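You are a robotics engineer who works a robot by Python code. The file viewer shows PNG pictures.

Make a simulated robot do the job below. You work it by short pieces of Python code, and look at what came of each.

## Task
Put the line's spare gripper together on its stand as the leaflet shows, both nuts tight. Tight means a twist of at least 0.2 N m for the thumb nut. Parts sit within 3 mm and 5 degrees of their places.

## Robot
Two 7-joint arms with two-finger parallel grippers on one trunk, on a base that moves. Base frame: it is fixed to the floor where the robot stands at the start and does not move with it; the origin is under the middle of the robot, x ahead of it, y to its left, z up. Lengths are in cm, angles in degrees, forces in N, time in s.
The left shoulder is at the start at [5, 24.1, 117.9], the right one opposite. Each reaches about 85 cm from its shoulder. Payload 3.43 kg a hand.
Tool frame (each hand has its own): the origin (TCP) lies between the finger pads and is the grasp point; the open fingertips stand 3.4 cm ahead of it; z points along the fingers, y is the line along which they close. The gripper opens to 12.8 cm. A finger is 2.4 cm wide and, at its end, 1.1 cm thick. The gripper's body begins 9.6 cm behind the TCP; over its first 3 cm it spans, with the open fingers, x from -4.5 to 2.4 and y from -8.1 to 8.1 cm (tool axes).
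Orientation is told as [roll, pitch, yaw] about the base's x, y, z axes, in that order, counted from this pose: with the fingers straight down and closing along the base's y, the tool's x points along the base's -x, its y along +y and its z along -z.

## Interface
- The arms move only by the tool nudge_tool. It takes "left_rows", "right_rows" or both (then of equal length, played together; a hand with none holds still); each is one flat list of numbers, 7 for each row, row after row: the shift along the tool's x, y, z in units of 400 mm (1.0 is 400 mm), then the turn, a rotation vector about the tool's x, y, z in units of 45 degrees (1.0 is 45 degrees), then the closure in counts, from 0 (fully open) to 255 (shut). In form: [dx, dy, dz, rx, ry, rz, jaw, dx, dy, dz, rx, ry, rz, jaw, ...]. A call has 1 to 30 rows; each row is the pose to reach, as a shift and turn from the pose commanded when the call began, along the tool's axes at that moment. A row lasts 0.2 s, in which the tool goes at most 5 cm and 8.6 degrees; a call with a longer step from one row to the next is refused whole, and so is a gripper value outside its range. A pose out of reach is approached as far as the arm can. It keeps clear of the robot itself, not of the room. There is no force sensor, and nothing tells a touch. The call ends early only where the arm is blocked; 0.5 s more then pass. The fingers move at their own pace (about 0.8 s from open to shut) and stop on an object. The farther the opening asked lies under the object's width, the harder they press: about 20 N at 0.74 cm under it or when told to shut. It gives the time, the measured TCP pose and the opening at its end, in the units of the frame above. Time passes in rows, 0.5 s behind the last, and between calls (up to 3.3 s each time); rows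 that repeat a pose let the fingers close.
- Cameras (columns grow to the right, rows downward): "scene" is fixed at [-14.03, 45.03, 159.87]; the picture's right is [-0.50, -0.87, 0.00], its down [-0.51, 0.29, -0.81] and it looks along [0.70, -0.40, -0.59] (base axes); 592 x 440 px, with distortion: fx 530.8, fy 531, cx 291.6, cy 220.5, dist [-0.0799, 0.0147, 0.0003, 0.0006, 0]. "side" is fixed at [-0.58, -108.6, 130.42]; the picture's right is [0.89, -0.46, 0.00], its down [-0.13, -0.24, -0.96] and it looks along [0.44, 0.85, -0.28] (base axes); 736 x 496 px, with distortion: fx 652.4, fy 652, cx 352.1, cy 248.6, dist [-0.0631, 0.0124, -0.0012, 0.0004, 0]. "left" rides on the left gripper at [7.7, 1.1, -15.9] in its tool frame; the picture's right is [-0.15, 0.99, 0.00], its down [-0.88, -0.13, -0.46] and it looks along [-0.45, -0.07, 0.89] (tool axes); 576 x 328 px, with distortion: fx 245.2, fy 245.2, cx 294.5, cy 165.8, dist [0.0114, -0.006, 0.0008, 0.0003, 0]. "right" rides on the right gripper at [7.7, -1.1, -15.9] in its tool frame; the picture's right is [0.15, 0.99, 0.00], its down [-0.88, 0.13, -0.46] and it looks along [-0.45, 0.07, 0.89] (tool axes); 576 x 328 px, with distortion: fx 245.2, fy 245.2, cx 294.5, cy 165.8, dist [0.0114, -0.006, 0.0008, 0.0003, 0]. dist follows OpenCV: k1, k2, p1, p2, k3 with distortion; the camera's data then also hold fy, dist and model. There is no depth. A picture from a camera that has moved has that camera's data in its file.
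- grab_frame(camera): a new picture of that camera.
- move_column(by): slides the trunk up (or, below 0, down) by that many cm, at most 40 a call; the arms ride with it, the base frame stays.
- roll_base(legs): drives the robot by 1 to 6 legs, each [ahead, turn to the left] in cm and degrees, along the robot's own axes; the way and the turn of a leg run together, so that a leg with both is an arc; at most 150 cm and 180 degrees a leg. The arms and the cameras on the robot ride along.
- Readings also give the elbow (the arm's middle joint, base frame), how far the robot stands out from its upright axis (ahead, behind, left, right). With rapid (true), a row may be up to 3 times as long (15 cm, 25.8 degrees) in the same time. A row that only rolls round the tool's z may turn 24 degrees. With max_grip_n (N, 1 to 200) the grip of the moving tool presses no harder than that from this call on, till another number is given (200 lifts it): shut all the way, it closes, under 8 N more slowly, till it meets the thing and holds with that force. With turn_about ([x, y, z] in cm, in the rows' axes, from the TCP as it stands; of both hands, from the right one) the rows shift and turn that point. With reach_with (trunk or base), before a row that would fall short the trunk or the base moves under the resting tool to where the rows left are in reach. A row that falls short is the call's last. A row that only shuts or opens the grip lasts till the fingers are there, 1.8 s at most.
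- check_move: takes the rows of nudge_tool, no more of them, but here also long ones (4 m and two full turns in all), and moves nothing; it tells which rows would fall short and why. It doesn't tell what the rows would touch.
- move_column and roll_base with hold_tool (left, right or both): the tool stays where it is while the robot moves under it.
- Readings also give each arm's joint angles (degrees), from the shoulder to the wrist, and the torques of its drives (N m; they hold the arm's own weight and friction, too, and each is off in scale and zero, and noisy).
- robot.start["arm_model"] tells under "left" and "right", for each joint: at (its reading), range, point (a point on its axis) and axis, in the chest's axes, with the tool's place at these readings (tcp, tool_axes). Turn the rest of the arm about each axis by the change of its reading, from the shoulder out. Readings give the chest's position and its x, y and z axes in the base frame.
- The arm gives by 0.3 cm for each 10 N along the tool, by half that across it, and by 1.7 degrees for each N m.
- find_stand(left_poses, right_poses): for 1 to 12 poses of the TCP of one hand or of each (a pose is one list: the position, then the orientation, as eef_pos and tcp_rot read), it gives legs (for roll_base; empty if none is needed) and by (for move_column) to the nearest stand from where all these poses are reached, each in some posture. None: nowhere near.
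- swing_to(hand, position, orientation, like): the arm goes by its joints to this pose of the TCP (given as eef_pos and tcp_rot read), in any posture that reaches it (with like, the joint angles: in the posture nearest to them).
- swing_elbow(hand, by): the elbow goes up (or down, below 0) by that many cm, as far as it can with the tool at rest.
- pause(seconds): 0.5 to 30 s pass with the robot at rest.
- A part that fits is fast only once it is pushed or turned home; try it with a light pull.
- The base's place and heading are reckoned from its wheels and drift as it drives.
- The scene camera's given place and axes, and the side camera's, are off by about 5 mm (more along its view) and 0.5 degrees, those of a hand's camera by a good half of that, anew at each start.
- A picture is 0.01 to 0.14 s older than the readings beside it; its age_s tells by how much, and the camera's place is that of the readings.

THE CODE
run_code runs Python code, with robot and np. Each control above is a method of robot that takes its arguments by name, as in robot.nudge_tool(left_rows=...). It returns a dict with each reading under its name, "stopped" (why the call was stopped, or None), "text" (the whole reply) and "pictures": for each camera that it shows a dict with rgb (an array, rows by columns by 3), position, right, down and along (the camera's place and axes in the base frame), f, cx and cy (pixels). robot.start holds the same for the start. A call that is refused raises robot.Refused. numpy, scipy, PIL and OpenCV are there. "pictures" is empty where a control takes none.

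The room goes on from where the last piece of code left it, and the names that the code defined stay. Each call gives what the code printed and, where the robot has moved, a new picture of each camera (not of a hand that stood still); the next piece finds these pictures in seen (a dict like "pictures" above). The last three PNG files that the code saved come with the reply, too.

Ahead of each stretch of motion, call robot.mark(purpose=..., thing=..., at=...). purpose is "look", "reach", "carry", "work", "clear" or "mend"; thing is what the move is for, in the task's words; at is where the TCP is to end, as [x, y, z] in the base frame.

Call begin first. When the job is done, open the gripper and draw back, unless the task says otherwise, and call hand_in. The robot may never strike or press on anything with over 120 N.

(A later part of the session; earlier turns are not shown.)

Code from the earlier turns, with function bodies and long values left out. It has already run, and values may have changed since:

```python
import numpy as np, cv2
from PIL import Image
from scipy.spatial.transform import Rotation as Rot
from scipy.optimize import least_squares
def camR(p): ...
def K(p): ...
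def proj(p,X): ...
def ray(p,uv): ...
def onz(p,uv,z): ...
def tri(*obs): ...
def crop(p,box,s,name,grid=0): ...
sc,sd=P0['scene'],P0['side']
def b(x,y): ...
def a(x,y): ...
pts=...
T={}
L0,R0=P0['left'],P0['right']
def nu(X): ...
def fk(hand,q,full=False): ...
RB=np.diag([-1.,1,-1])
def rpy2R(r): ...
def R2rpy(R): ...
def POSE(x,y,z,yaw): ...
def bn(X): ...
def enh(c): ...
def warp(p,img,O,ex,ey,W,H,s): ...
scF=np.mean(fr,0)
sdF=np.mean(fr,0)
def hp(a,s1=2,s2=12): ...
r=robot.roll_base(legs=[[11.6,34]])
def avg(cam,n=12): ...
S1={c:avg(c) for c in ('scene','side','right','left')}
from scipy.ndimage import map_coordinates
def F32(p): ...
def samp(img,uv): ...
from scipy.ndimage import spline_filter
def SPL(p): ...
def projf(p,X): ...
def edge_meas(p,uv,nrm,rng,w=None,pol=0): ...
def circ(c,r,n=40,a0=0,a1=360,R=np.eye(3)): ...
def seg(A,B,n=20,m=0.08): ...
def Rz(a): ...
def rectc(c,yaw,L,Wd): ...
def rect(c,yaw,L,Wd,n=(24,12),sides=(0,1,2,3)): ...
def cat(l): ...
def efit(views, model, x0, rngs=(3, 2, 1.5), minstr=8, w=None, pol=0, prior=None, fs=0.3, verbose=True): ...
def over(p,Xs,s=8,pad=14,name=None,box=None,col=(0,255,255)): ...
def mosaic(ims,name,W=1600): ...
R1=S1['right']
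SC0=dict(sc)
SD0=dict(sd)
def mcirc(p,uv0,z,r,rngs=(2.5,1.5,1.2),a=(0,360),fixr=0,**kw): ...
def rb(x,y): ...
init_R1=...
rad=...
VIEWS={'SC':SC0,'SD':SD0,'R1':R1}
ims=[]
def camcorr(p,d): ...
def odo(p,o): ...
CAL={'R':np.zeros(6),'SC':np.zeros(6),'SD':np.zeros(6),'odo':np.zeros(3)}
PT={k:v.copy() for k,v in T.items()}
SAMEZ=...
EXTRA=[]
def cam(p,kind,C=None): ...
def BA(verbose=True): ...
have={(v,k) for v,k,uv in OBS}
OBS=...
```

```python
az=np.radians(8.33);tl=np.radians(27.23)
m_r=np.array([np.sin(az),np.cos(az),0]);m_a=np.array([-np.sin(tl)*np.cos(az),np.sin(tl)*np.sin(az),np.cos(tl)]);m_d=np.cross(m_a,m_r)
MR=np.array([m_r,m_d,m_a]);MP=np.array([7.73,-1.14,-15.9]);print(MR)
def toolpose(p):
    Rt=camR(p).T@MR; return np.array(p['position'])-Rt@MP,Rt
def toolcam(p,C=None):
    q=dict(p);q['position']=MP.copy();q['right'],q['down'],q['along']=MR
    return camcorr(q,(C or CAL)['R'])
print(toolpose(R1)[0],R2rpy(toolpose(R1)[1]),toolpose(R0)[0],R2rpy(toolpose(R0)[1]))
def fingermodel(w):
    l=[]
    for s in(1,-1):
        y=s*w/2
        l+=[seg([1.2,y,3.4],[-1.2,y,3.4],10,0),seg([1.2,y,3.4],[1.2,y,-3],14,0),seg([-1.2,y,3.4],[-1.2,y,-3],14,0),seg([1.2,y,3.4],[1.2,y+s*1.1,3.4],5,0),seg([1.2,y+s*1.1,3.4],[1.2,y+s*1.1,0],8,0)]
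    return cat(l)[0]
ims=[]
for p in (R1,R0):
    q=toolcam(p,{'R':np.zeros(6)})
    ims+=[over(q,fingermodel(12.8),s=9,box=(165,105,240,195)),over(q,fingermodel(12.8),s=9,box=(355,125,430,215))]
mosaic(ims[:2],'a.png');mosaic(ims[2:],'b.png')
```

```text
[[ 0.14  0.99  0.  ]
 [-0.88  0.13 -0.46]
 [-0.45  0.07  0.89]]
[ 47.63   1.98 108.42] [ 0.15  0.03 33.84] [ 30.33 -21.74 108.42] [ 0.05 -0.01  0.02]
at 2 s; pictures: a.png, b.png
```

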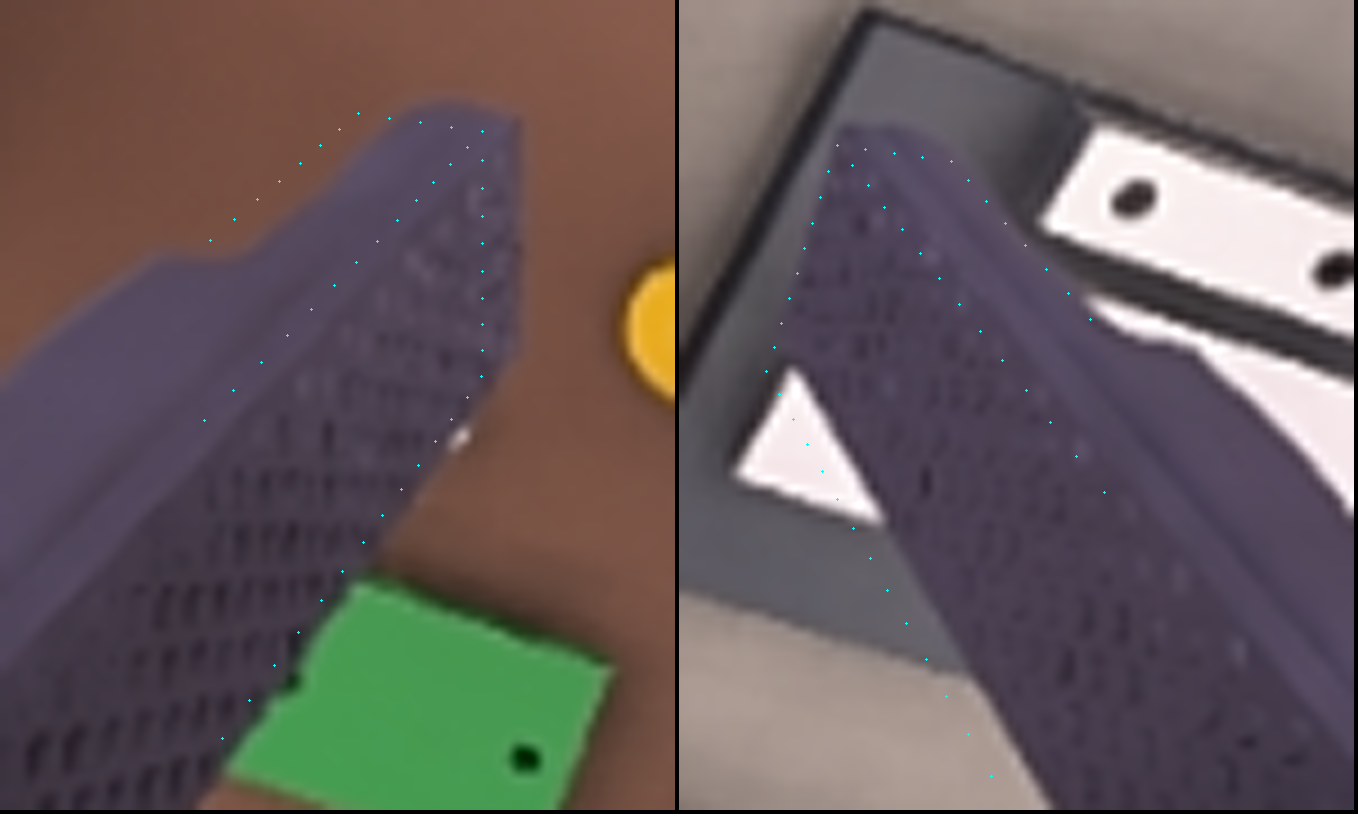

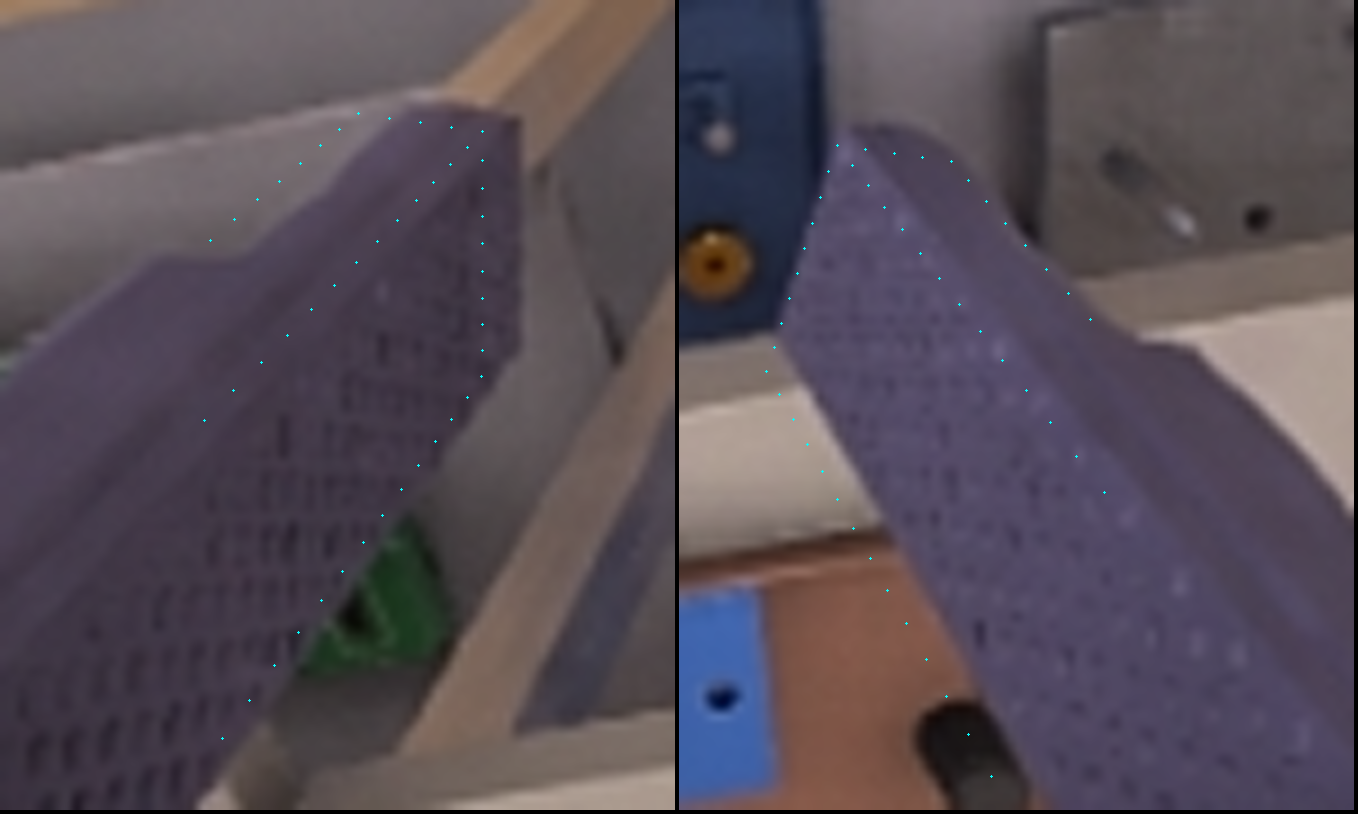

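```python
def Rof(yaw,tilt=(0,0)): return Rot.from_rotvec(np.radians([tilt[0],tilt[1],0])).as_matrix()@Rz(yaw)@RB
def decomp(R,yaw_near=0):
    z=-R[:,2];ax=np.cross([0,0,1],z);s=np.linalg.norm(ax);tv=ax/s*np.arcsin(s) if s>1e-9 else np.zeros(3)
    M=Rot.from_rotvec(-tv).as_matrix()@R@RB.T;y=np.degrees(np.arctan2(M[1,0],M[0,0]));y+=360*round((yaw_near-y)/360)
    return y,np.degrees(tv[:2])
def cnt(w): return float(np.clip((12.8-w)/12.8*255,0,255))
# state vector: x,y,z,yaw,tiltx,tilty,opening
p_,R_=toolpose(R1);y_,t_=decomp(R_)
CMD=np.array([*p_,33.9,0.08,0.03,12.8])
def W_(pos=None,yaw=None,tilt=None,w=None,base=None,dz=0):
    s=(CMD if base is None else base).copy()
    if pos is not None: s[:len(pos)]=pos
    if yaw is not None: s[3]=yaw
    if tilt is not None: s[4:6]=tilt
    if w is not None: s[6]=w
    s[2]+=dz;return s
def plan(wps,speeds=None,blend=3.0,start=None):
    S=[(CMD if start is None else start).copy()]+[np.array(w,float) for w in wps];n=len(wps)
    speeds=list(speeds) if speeds is not None else [22]*n
    def dur(a,b,v): return max(np.linalg.norm(b[:3]-a[:3])/(v*0.2),np.linalg.norm(b[3:6]-a[3:6])/8.2,1e-6)
    D=[S[0]];V=[]
    def add(P,v):
        for q in P: D.append(q);V.append(v)
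    cur=S[0]
    for i in range(1,n+1):
        if i<n:
            l0=np.linalg.norm(S[i][:3]-S[i-1][:3]);l1=np.linalg.norm(S[i+1][:3]-S[i][:3])
            bl=blend[i-1] if hasattr(blend,'__len__') else blend
            A=S[i]+(S[i-1]-S[i])*min(0.5,bl/max(l0,1e-6));B=S[i]+(S[i+1]-S[i])*min(0.5,bl/max(l1,1e-6))
            if bl==0: A=B=S[i]
            add([cur+(A-cur)*t for t in np.linspace(0,1,41)[1:]],speeds[i-1])
            for t in np.linspace(0,1,21)[1:]: add([(1-t)**2*A+2*t*(1-t)*S[i]+t*t*B],speeds[i-1]*(1-t)+speeds[i]*t)
            cur=B
        else: add([cur+(S[i]-cur)*t for t in np.linspace(0,1,41)[1:]],speeds[i-1])
    D=np.array(D);tt=np.concatenate([[0],np.cumsum([dur(D[i],D[i+1],V[i]) for i in range(len(V))])]);Tt=tt[-1]
    e=min(2.0,Tt) ; N=max(1,int(np.ceil(Tt+e-1e-3)))  # ease in and out
    k=np.arange(1,N+1)*(Tt+e)/N
    s=np.where(k<e,k*k/(2*e),np.where(k>Tt,Tt-(Tt+e-k)**2/(2*e),k-e/2))
    out=np.stack([np.interp(s,tt,D[:,j]) for j in range(7)],1);out[-1]=S[-1]
    return out
def torows(states,start):
    p0=start[:3];R0_=Rof(start[3],start[4:6]);rows=[];prev=np.zeros(3)
    for s in states:
        rv=Rot.from_matrix(R0_.T@Rof(s[3],s[4:6])).as_rotvec();a=np.linalg.norm(rv)
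        if a>1e-6:
            alt=rv*(a-2*np.pi)/a
            if np.linalg.norm(alt-prev)<np.linalg.norm(rv-prev): rv=alt
        prev=rv
        rows+=list(R0_.T@(s[:3]-p0)/40)+list(np.degrees(rv)/45)+[cnt(s[6])]
    return [float(v) for v in rows]
LOG=[]
def meas(p=None):
    p=p or robot.grab_frame(camera='right')['pictures']['right'];pp,RR=toolpose(p);y,t=decomp(RR,CMD[3]);return np.array([*pp,y,*t])
def play(states,quiet=False,**kw):
    global CMD,LAST
    states=np.atleast_2d(states);nch=int(np.ceil(len(states)/30))
    for ch in np.array_split(states,nch):
        r=robot.nudge_tool(right_rows=torows(ch,CMD),**kw);LAST=r;CMD=ch[-1].copy()
        m=meas(r['pictures'].get('right'));LOG.append((CMD.copy(),m,{k:v for k,v in r.items() if k not in('pictures','text')}))
        if r['stopped']: print('STOPPED',r['stopped'],r['text']);break
    if not quiet: print(f"t={r['time']} rows={len(states)} cmd",CMD,'err',m-CMD[:6],'w',r['right_gripper_width'],'q',r['right_joint angles'],'tau',r['right_joint torques'])
    return r
def go(wps,speeds=None,blend=3.0,**kw): return play(plan(wps,speeds,blend),**kw)
def check(wps,speeds=None,blend=3.0):
    st=plan(wps,speeds,blend)
    if len(st)>30: st=st[np.linspace(0,len(st)-1,30).round().astype(int)]
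    r=robot.check_move(right_rows=torows(st,CMD));print(r['text']);return r
PIC={}
def shot(name,n=6):
    p=avg('right',n);p['w']=LAST['right_gripper_width'];PIC[name]=p;return p
g=PT['green c'];gy=np.degrees(np.arctan2(*(PT['green c']-PT['green L'])[1::-1]));print(gy)
wp=[W_([g[0],g[1],96],gy,(0,0),8.2)]
check(wp)
```

```text
-71.1936254865091
every row is in reach
at 2 s; pictures: scene, side
```

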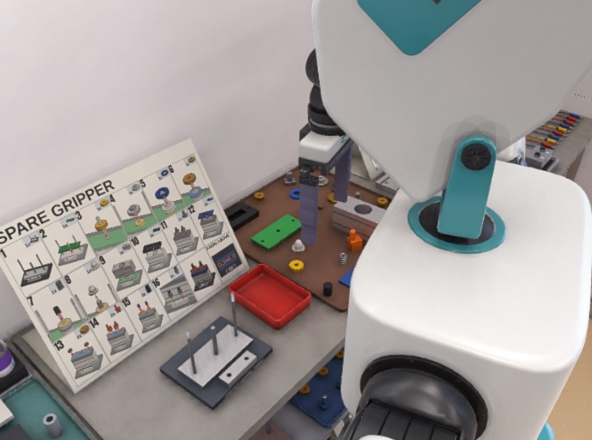

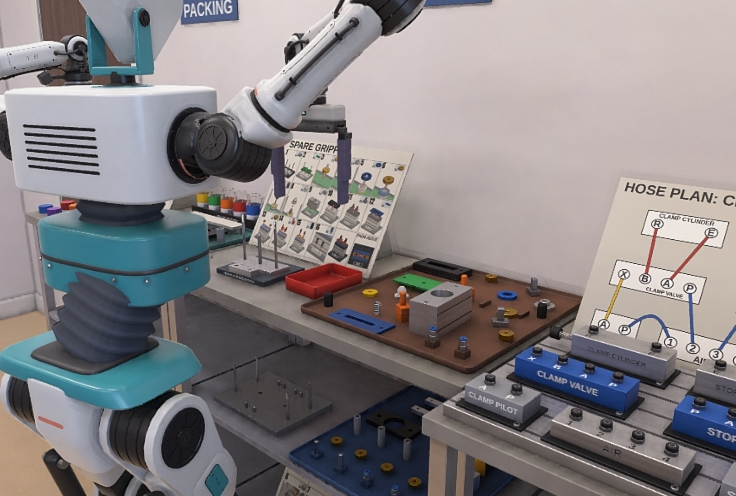

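```python
robot.mark(purpose='reach',thing='green gasket',at=[float(g[0]),float(g[1]),87.8])
go(wp);R2=shot('R2');VIEWS['R2']=R2
q=cam(R2,'R')
over(q,np.array([PT[k] for k in PT]),s=2.6,box=(0,0,576,290),name='a.png');
```

```text
t=6.3 rows=15 cmd [ 71.5   -1.3   96.   -71.19   0.     0.     8.2 ] err [-0.08  0.05  0.19  0.14  0.31 -0.25] w 8.2 q [-43.7, 136.6, 21.2, 92.1, -54.8, 60.8, -55.7] tau [17.69, 7.82, 3.89, -2.42, 0.03, -0.12, 0.07]
at 6 s; pictures: scene, right, side, a.png
```

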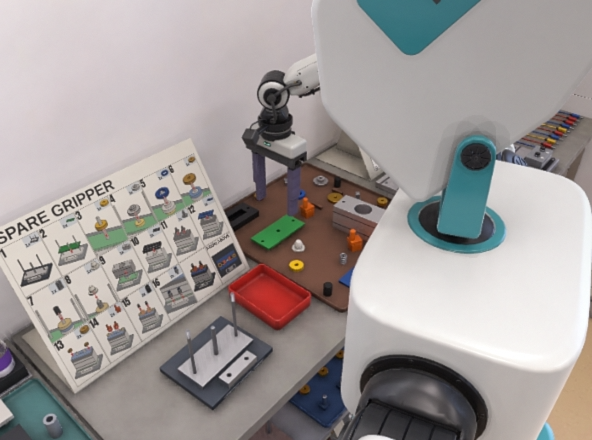

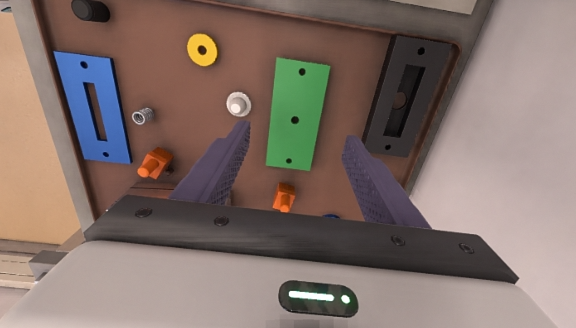

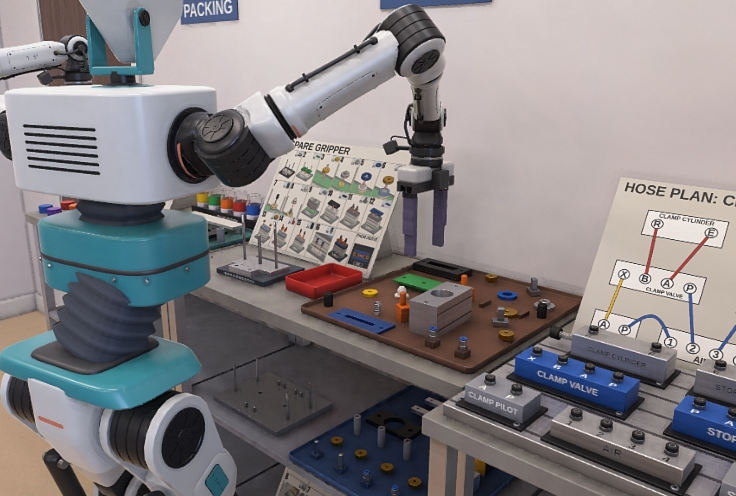

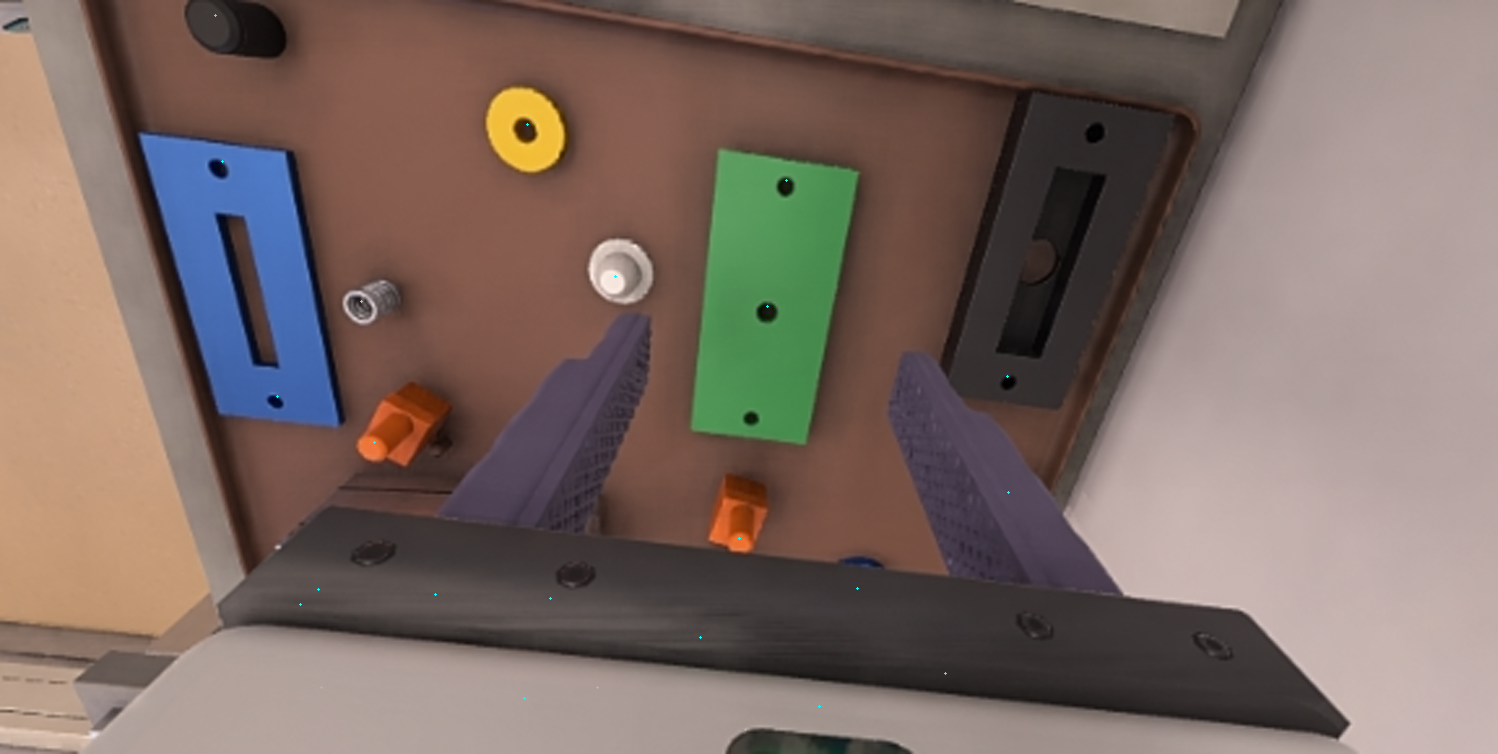

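```python
print(LAST['right_eef_pos'],LAST['right_tcp_rot'],toolpose(R2)[0],R2rpy(toolpose(R2)[1]),LAST['chest position'])
def addobs(vn,keys,off=(0,0),show=None,rngs=(2.5,1.5,1.2)):
    global OBS
    p=VIEWS[vn];q=cam(p,'R' if vn[0]=='R' else vn[:2]);ims=[]
    for k in keys:
        uv0=projf(q,PT[k])[0]+np.array(off)
        uv,x=mcirc(q,uv0,PT[k][2],rad[k],rngs=rngs)
        OBS=[o for o in OBS if not(o[0]==vn and o[1]==k)]+[(vn,k,uv)]
        print(vn,k,'d',uv-uv0+np.array(off),'r',round(x[2],3));ims.append(over(q,circ([x[0],x[1],PT[k][2]],x[2])[0],s=7,pad=5))
    return ims
q=cam(R2,'R')
PT['green R']=onz(q,(288.5,160.5),PT['green c'][2]);rad['green R']=.3
PT['blk hL']=onz(q,(420.7,50.5),PT['blk hR'][2]);rad['blk hL']=rad['blk hR']=.33
SAMEZ+=[('green R','green c'),('blk hL','blk hR')]
ims=addobs('R2',['yellow','green L','green c','cover hL','cover hR','orange1 top','orange2 top','blk hR'],off=(-0.5,2))
ims+=addobs('R2',['green R','blk hL'])
OBS+=[('SC','green R',np.array(b(466,353))),('SD','blk hL',np.array(a(670,82)))]
mosaic(ims,'a.png')
mosaic([crop(R2,(215,110,265,170),12,None,10),crop(R2,(330,125,380,185),12,None,10)],'b.png')
```

```text
[71.37, -1.14, 96.11] [0.3, 0.1, -71.1] [71.42 -1.25 96.19] [  0.34   0.21 -71.06] [10.37, 3.07, 117.93]
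R2 yellow d [-0.99  2.49] r 0.448
R2 green L d [-0.49  2.3 ] r 0.347
R2 green c d [-0.28  2.44] r 0.454
R2 cover hL d [-1.41  2.7 ] r 0.361
R2 cover hR d [-0.93  2.19] r 0.337
R2 orange1 top d [-0.65  2.58] r 0.594
R2 orange2 top d [0.23 1.81] r 0.552
R2 blk hR d [0.26 2.43] r 0.332
R2 green R d [-0.09  0.01] r 0.349
R2 blk hL d [0.03 0.21] r 0.352
at 6 s; pictures: a.png, b.png
```

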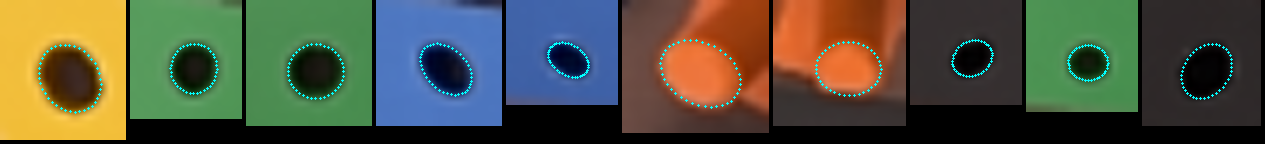

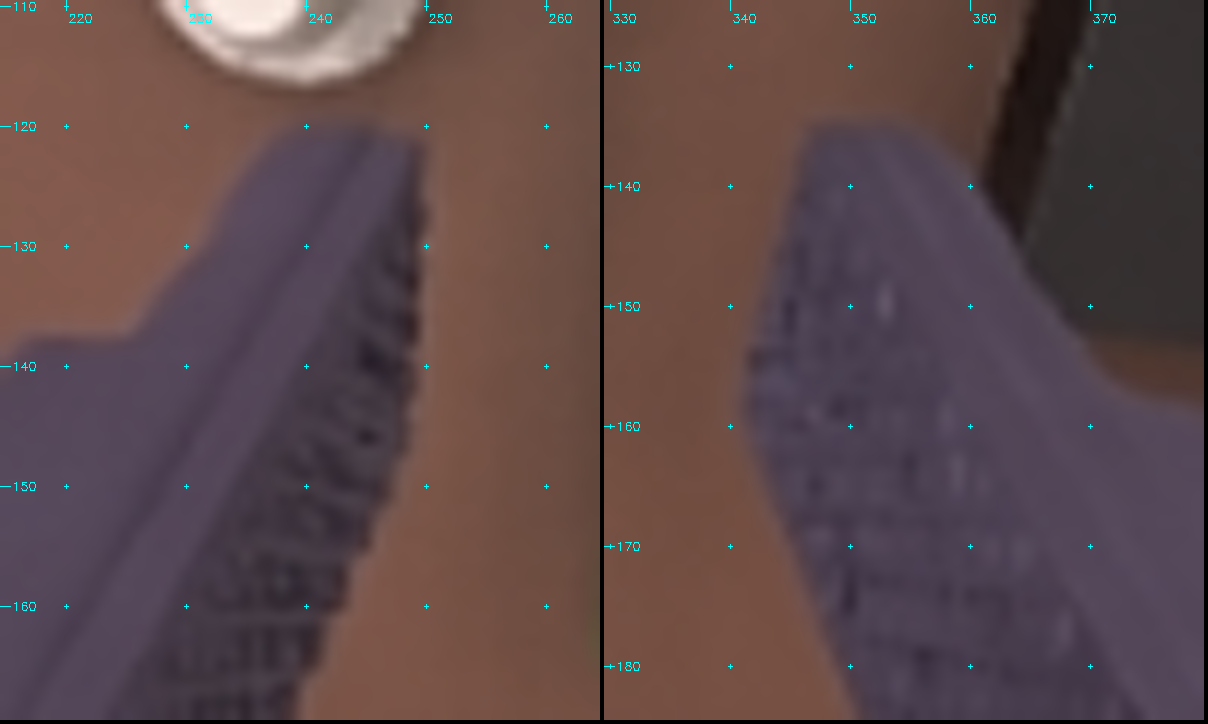

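```python
FOBS=[(12.8,-1,1,(222.4,117.4)),(12.8,-1,-1,(222.4,143.6)),(12.8,1,1,(372.4,138.5)),(12.8,1,-1,(365.2,162.1)),
      (8.2,-1,1,(249.8,121.0)),(8.2,-1,-1,(248.6,147)),(8.2,1,1,(346.4,134.7)),(8.2,1,-1,(341.2,159))]
def fres(C,P=None):
    q=toolcam(R1,C);X=np.array([[sx*1.2,sy*w/2,3.4] for w,sy,sx,uv in FOBS]);return ((projf(q,X)-np.array([f[3] for f in FOBS]))/0.6).ravel()
BA();print('fingers before',fres(CAL)*0.6)
EXTRA[:]=[fres]
BA();print('fingers',fres(CAL)*0.6)
for k,v in PT.items(): print(k,v,nu(v))
```

```text
R1 rms 0.06 pv [-0.    0.01 -0.02 -0.   -0.01 -0.05] []
SC rms 0.14 pv  []
SD rms 0.26 pv  []
R2 rms 0.05 pv [-0.   -0.01  0.01  0.    0.01  0.05] []
{'R': [-0.189, 0.105, -0.332, -0.052, -0.045, 0.037], 'SC': [0.33, 0.354, 1.498, 0.107, 0.129, 0.114], 'SD': [-0.114, 0.339, 0.761, -0.249, -0.043, 0.17], 'odo': [-0.25, -0.316, -0.107]}
sigma R [0.1  0.16 0.26 0.12 0.14 0.23]
fingers before [-0.51  1.03 -0.78  1.71  0.86  1.03  0.31  2.25  0.23  1.36 -0.27  1.84  0.52  1.17 -0.77  2.03]
R1 rms 0.06 pv [-0.01  0.01 -0.02  0.   -0.01 -0.05] []
SC rms 0.14 pv  []
SD rms 0.26 pv  []
R2 rms 0.05 pv [ 0.   -0.01  0.01  0.01  0.01  0.06] []
{'R': [-0.17, 0.255, -0.496, -0.04, -0.111, 0.144], 'SC': [0.319, 0.221, 1.412, 0.122, 0.148, 0.121], 'SD': [-0.162, 0.159, 0.765, -0.234, -0.038, 0.164], 'odo': [-0.175, -0.23, -0.217]}
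sigma R [0.04 0.05 0.07 0.11 0.1  0.13]
fingers [ 0.07 -0.21 -0.16  0.32  0.29 -0.62 -0.12  0.51  0.57  0.04  0.12  0.38  0.13 -0.41 -1.04  0.35]
rodL base [43.32 30.06 86.14] [51.59 10.83 86.14]
rodC base [45.23 25.3  86.13] [51.5   5.71 86.13]
rodR base [47.3  20.47 86.13] [51.53  0.46 86.13]
rodC top [45.35 25.2  92.77] [51.57  5.57 92.77]
rodL top [43.19 30.05 96.67] [51.47 10.87 96.67]
stand FL [36.48 29.93 84.99] [45.24 13.38 84.99]
stand FR [42.42 15.73 84.94] [45.19 -2.02 84.94]
stand BR [53.92 20.59 85.14] [57.67 -2.01 85.14]
port L [39.75 25.32 86.56] [46.46  7.86 86.56]
port R [41.43 21.28 86.56] [46.43  3.48 86.56]
yellow [59.74  0.54 84.96] [ 55.23 -22.75  84.96]
green c [71.4  -1.52 85.56] [ 65.17 -29.17  85.56]
green L [69.72  3.39 85.56] [ 65.53 -24.    85.56]
blue ring [ 83.3  -13.7   84.93] [ 71.39 -45.03  84.93]
nut1 [86.61 -4.51 85.53] [ 78.01 -37.85  85.53]
nut2 [ 69.32 -29.72  85.53] [ 52.28 -54.34  85.53]
body h1 [ 68.11 -16.95  90.21] [ 56.14 -42.1   90.21]
body h2 [ 58.63 -21.14  90.21] [ 45.77 -42.27  90.21]
bore [ 63.38 -19.05  90.21] [ 50.96 -42.2   90.21]
cover hL [49.15 -6.44 84.76] [ 42.76 -25.05  84.76]
cover hR [ 52.67 -16.2   84.76] [ 42.21 -35.4   84.76]
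blk hR [82.63  0.61 85.87] [ 76.34 -31.59  85.87]
cap1 top [49.75 -0.77 86.73] [ 45.52 -20.06  86.73]
cap2 top [ 81.87 -24.85  86.73] [ 65.74 -54.74  86.73]
fit1 [ 56.92 -25.76  87.46] [ 42.4  -45.86  87.46]
fit2 [ 58.9  -31.4   87.46] [ 42.03 -51.83  87.46]
orange1 top [ 58.94 -13.12  89.26] [ 49.18 -35.01  89.26]
orange2 top [ 74.67 -10.64  89.25] [ 64.63 -38.85  89.25]
jaw1 top [ 89.16 -14.81  87.62] [ 76.36 -48.32  87.62]
jaw2 top [ 72.53 -24.43  87.63] [ 57.29 -50.71  87.63]
piston [ 85.41 -21.96  85.85] [ 70.12 -53.45  85.85]
brass [ 76.97 -20.96  85.01] [ 62.74 -49.25  85.01]
spring [56.06 -8.81 86.51] [ 48.21 -29.92  86.51]
cone [65.09 -3.06 86.34] [ 58.76 -28.14  86.34]
green R [73.07 -6.43 85.56] [ 64.79 -34.34  85.56]
blk hL [79.31 10.44 85.87] [ 77.11 -21.23  85.87]
at 6 s; pictures: none, as the robot has not moved
```

```python
def V(n): 
    p=VIEWS[n]
    if n[0]=='R':
        q=cam(camcorr(p,BA.pv.get(n,np.zeros(6))),'R')
    else: q=cam(p,n[:2])
    q['spl']=SPL(p);return q
def ang(v): return np.degrees(np.arctan2(v[1],v[0]))
r1,r2,s0,d0=V('R1'),V('R2'),V('SC'),V('SD')
g=PT['green c'];gy=ang(PT['green R']-PT['green L'])
xg=efit([r2,s0],lambda x,i:rect(x[:3],x[3],x[4],x[5]),[*g,gy,12.6,5.0])
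c=(PT['cover hL']+PT['cover hR'])/2;cy=ang(PT['cover hR']-PT['cover hL'])
xc=efit([r1,r2],lambda x,i:rect(x[:3],x[3],x[4],x[5]),[*c,cy,12.7,5.7],w=(-1,0,1))
k=(PT['blk hL']+PT['blk hR'])/2;ky=ang(PT['blk hR']-PT['blk hL'])
xk=efit([r2],lambda x,i:rect([x[0],x[1],k[2]],x[2],x[3],x[4]),[k[0],k[1],ky,12.7,5.7])
bd=PT['bore'];by=ang(PT['body h1']-PT['body h2'])
xb=efit([r1,s0,d0],lambda x,i:rect(x[:3],x[3],x[4],x[5]),[*bd,by,12.7,5.0])
ims=[over(r2,[rect(xg[:3],*xg[3:])[0]],s=4),over(r2,[rect(xc[:3],*xc[3:])[0],rect([xc[0],xc[1],84.3],*xc[3:],sides=(0,))[0]],s=4),over(r2,[rect([xk[0],xk[1],k[2]],*xk[2:])[0],rect([xk[0],xk[1],84.3],*xk[2:],sides=(2,))[0]],s=4)]
ims+=[over(v,[rect(xb[:3],*xb[3:])[0],rect([xb[0],xb[1],84.3],*xb[3:])[0]],s=5) for v in (r1,d0,s0)]
ims+=[over(v,[rectc(xg[:3],*xg[3:]),rectc([xg[0],xg[1],84.3],*xg[3:])],s=7,pad=8) for v in (d0,s0)]
mosaic(ims,'a.png')
```

```text
fit [ 71.41  -1.53  85.54 -71.22  12.38   5.58] n ['72/72', '72/72'] med 0.11
  fit [ 50.9  -11.32  84.75 -70.18  12.38   5.59] n ['72/72', '72/72'] med 0.01
  fit [ 80.94   5.6  -71.33  12.52   5.61] n ['62/72'] med 0.12
  fit [ 63.4  -19.04  90.18  23.91  12.4    5.61] n ['72/72', '72/72', '72/72'] med 0.1
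at 6 s; pictures: a.png
```

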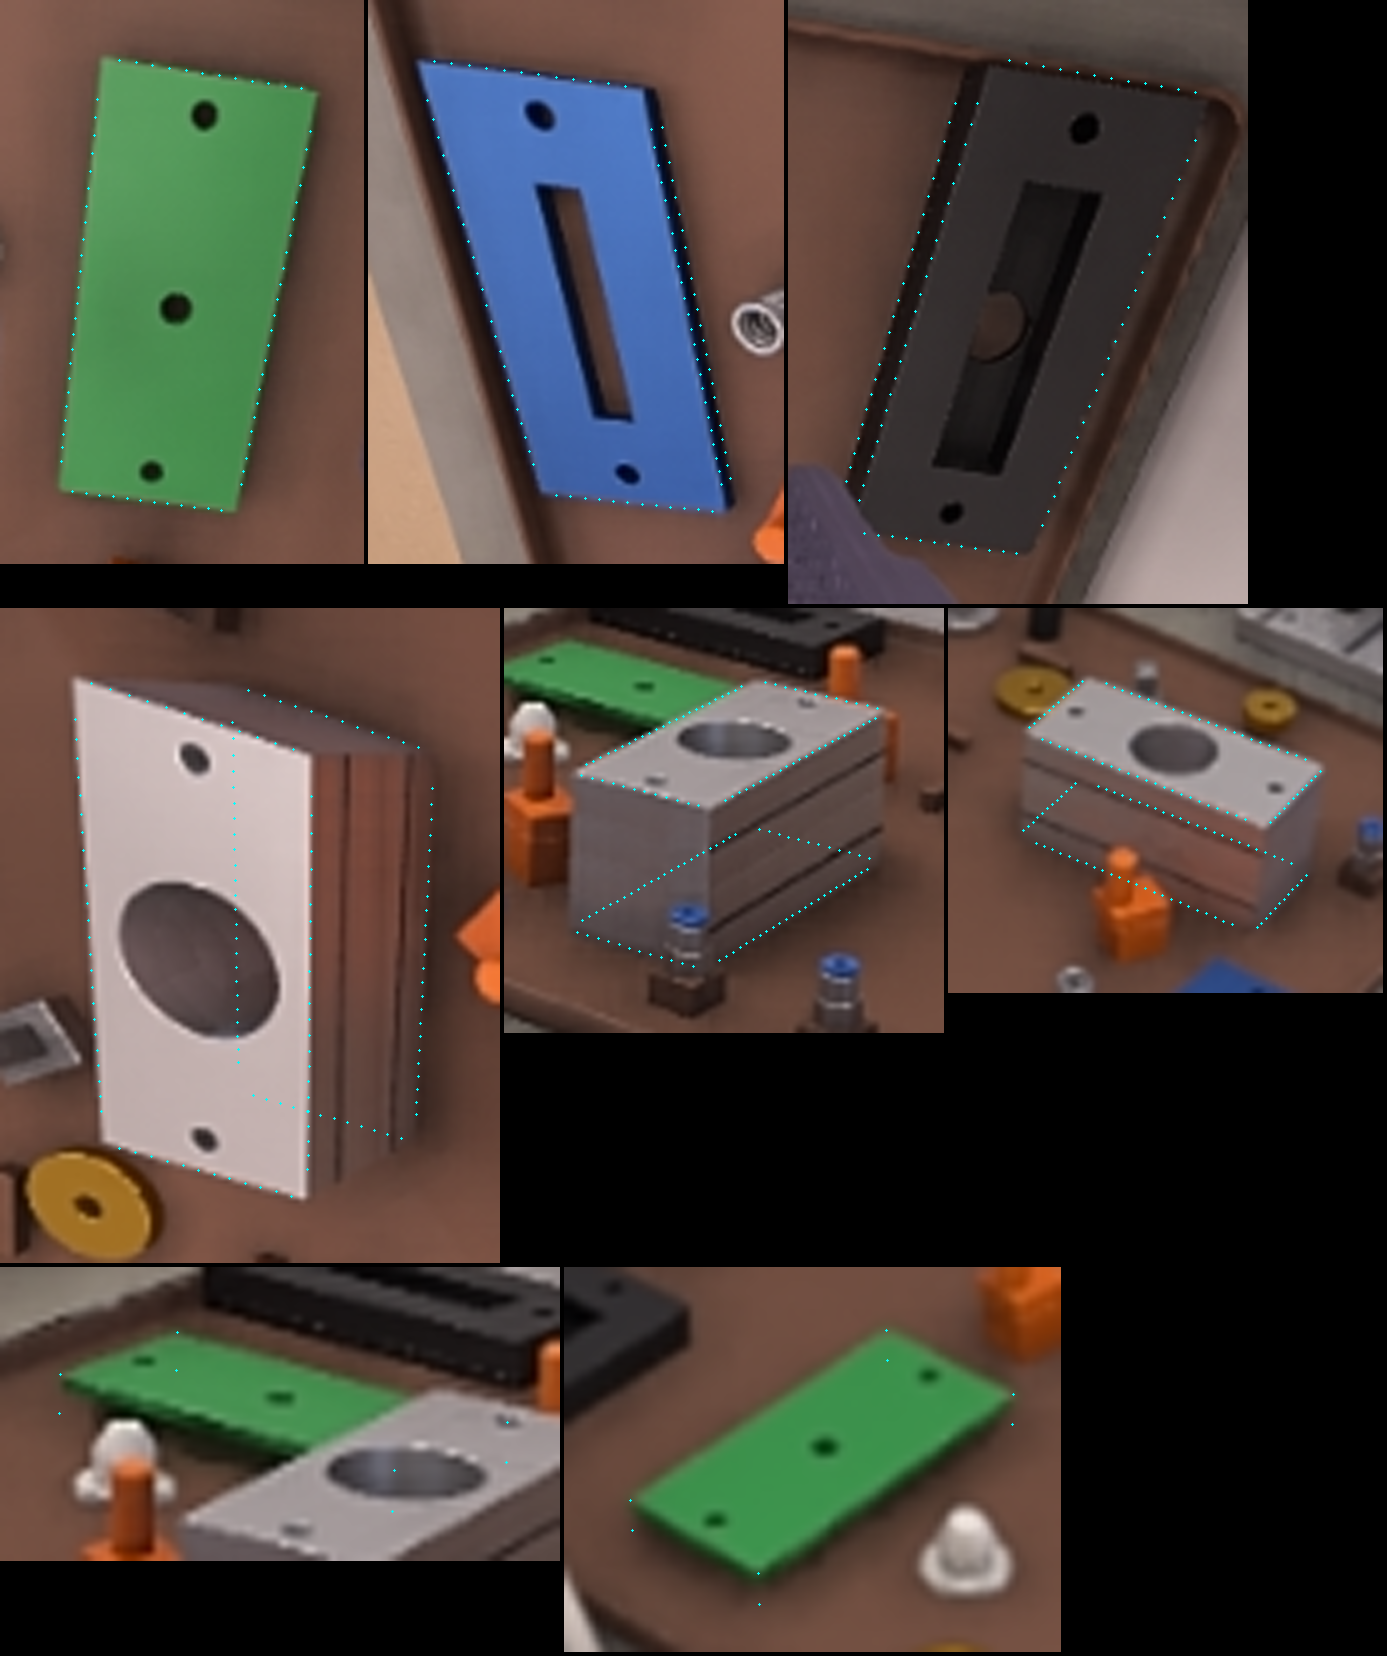

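```python
def err(): return LOG[-1][1]-LOG[-1][0][:6]
def comp(s,e=None):
    s=s.copy();s[:6]-=(err() if e is None else e);return s
tgt=W_([xg[0],xg[1],88.45],xg[3],(0,0),6.9)
go([comp(W_(base=tgt,dz=3)),comp(tgt)],[16,8])
print('true-target',LOG[-1][1]-tgt[:6])
R3=shot('R3');VIEWS['R3']=R3
q=cam(R3,'R')
over(q,[rect(xg[:3],*xg[3:])[0],np.array([PT[k] for k in PT])],s=4,box=(130,0,480,220),name='a.png');
```

```text
t=8.3 rows=6 cmd [ 71.49  -1.58  88.26 -71.36  -0.31   0.25   6.9 ] err [-0.03 -0.03  0.27  0.13  0.15  0.27] w 6.89 q [-54.4, 137.4, 20.8, 90.4, -56.9, 51.9, -55.0] tau [18.21, 6.5, 3.63, -2.16, 0.02, -0.07, -0.04]
true-target [ 0.05 -0.08  0.08 -0.01 -0.16  0.52]
at 8 s; pictures: scene, right, side, a.png
```

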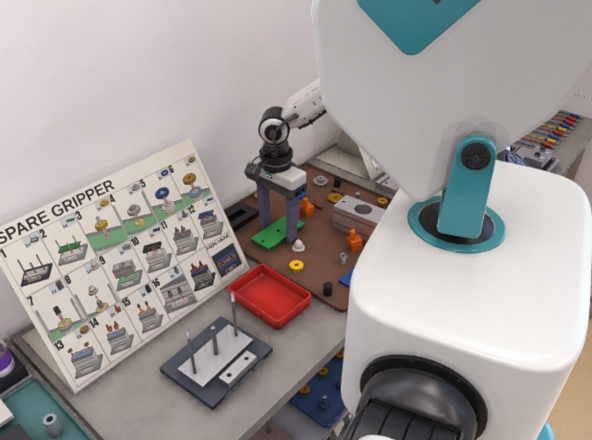

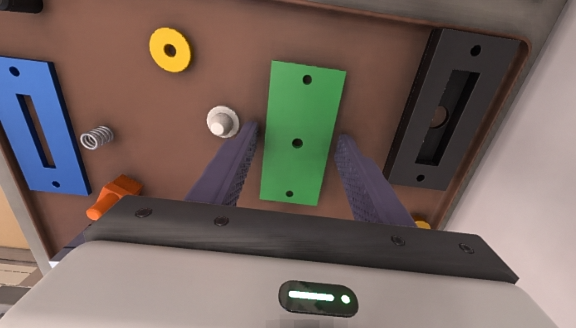

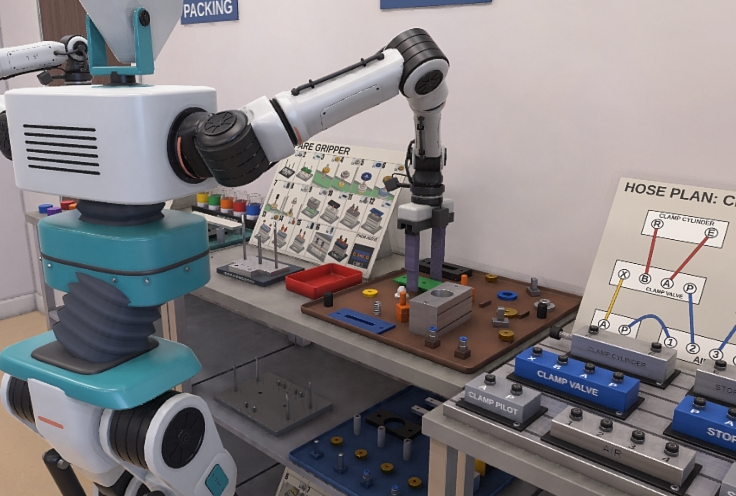

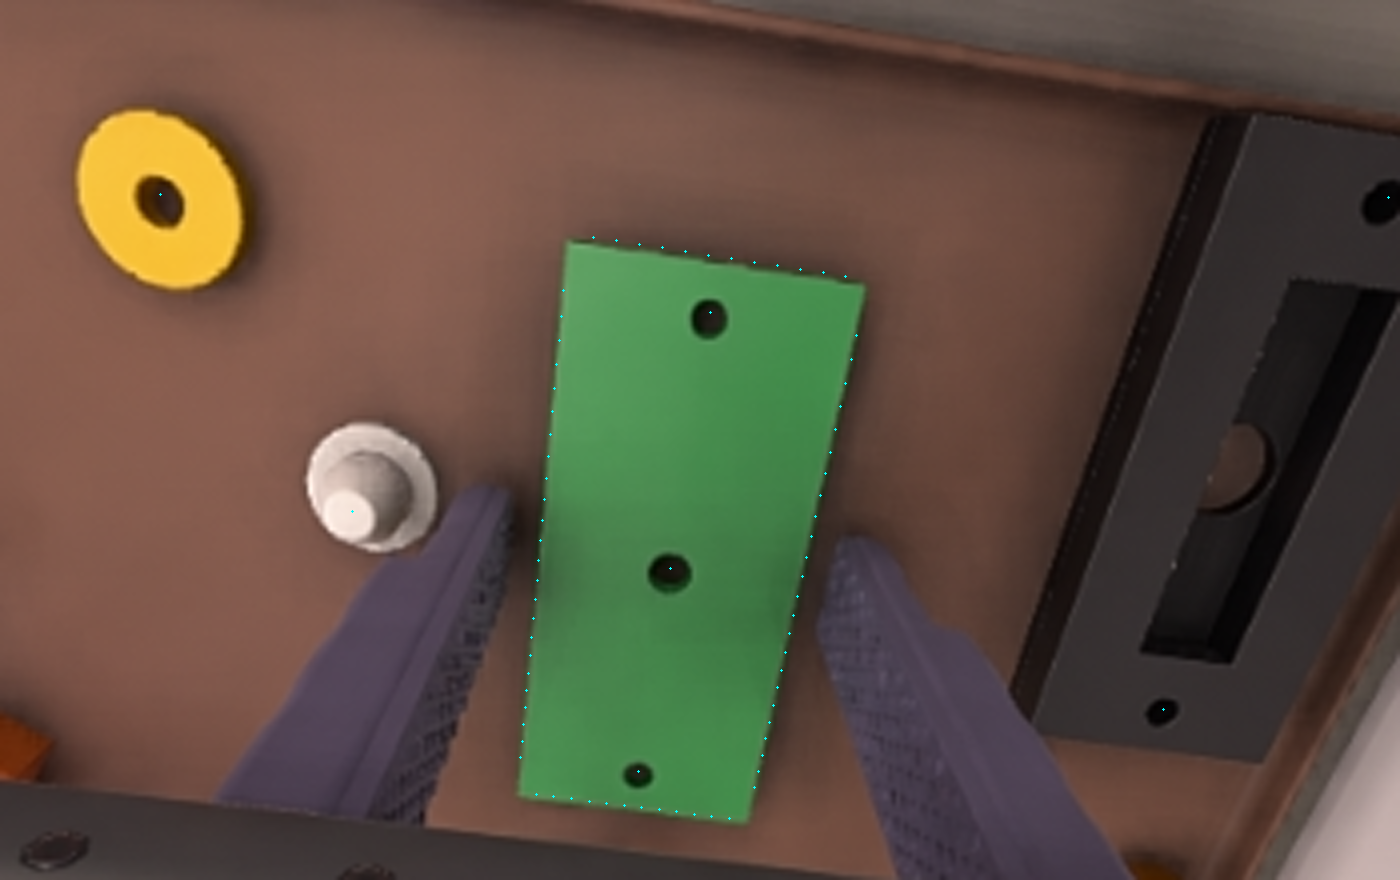

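```python
def fkworld(rd):
    p,R=fk('right',rd['right_joint angles']);A=np.array(rd['chest axes']).T;return A@p+np.array(rd['chest position']),A@R
for c,m,rd in LOG:
    p,R=fkworld(rd);y,t=decomp(R,c[3]);y2,t2=decomp(rpy2R(rd['right_tcp_rot']),c[3])
    print('cmd',c[:6],'\n cam',m,'\n eef',np.array([*rd['right_eef_pos'],y2,*t2]),'\n fk ',np.array([*p,y,*t]),rd['chest position'],rd['robot x, y, heading'])
print(meas(R3),meas())
ims=addobs('R3',['yellow','green L','green c','green R','cover hL','cover hR','blk hR','blk hL'],off=(0,1))
BA()
print(PT['green c'],PT['yellow'],PT['cover hL'])
```

```text
cmd [ 71.5   -1.3   96.   -71.19   0.     0.  ] 
 cam [ 71.42  -1.25  96.19 -71.06   0.31  -0.25] 
 eef [ 71.37  -1.14  96.11 -71.1    0.19  -0.25] 
 fk  [ 71.44  -1.28  96.21 -71.1    0.1   -0.37] [10.37, 3.07, 117.93] [10.31, 3.09, 33.9]
cmd [ 71.49  -1.58  88.26 -71.36  -0.31   0.25] 
 cam [ 71.46  -1.62  88.53 -71.23  -0.16   0.52] 
 eef [ 71.46  -1.5   88.49 -71.4   -0.25   0.44] 
 fk  [ 71.46  -1.58  88.53 -71.38  -0.24   0.42] [10.38, 3.08, 117.93] [10.31, 3.09, 33.9]
[ 71.46  -1.62  88.53 -71.23  -0.16   0.52] [ 71.46  -1.62  88.53 -71.23  -0.16   0.52]
R3 yellow d [-0.05  1.9 ] r 0.445
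R3 green L d [-0.45  1.66] r 0.352
R3 green c d [-0.21  1.45] r 0.456
R3 green R d [-0.06  1.1 ] r 0.346
R3 cover hL d [0.16 2.4 ] r 0.361
R3 cover hR d [0.15 1.54] r 0.347
R3 blk hR d [-0.39  0.74] r 0.343
R3 blk hL d [-1.36  1.34] r 0.351
R1 rms 0.07 pv [-0.01  0.   -0.02  0.01 -0.03 -0.08] []
SC rms 0.15 pv  []
SD rms 0.26 pv  []
R2 rms 0.06 pv [-0.    0.01  0.03 -0.04  0.    0.01] []
R3 rms 0.04 pv [ 0.01 -0.04 -0.02  0.04  0.01  0.08] []
{'R': [-0.167, 0.245, -0.52, -0.063, -0.136, 0.237], 'SC': [0.306, 0.185, 1.352, 0.111, 0.155, 0.117], 'SD': [-0.179, 0.102, 0.707, -0.256, -0.027, 0.174], 'odo': [-0.17, -0.204, -0.28]}
sigma R [0.04 0.04 0.07 0.1  0.09 0.13]
[71.41 -1.57 85.57] [59.74  0.5  84.96] [49.15 -6.47 84.78]
at 8 s; pictures: none, as the robot has not moved
```

```python
def grip(w=0,**kw): return play(W_(w=w),**kw)
grip(0)
G0=shot('G0')
rc=PT['rodC base'];sy=ang(PT['rodR base']-PT['rodL base']);print(rc,sy)
robot.mark(purpose='carry',thing='green gasket',at=[float(rc[0]),float(rc[1]),89.7])
wp=[W_(dz=7),W_([58,8,102.5],-69,(0,0)),W_([rc[0],rc[1],101.3],sy,(0,0))]
if 5.1<LAST['right_gripper_width']<5.7:
    go(wp,[15,22,20],blend=[4,8])
    R4=shot('R4');VIEWS['R4']=R4
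    q=cam(R4,'R')
    over(q,[np.array([PT[k] for k in PT])],s=2.7,box=(0,0,576,290),name='a.png');
```

```text
t=9.6 rows=1 cmd [ 71.49  -1.58  88.26 -71.36  -0.31   0.25   0.  ] err [-0.03 -0.02  0.27  0.14  0.16  0.27] w 5.56 q [-54.4, 137.5, 20.8, 90.4, -56.9, 51.9, -55.0] tau [18.74, 5.71, 3.48, -2.11, -0.03, -0.04, -0.01]
[45.26 25.3  86.14] -67.52781185651678
t=12.3 rows=14 cmd [ 45.26  25.3  101.3  -67.53   0.     0.     0.  ] err [ 6.47 -8.93  0.53 -0.64  0.08  0.22] w 5.56 q [-66.1, 146.8, 75.5, 106.8, -71.0, 83.5, -7.9] tau [19.41, -0.32, 4.67, -1.32, -0.03, -0.15, -0.06]
at 12 s; pictures: scene, right, side, a.png
```

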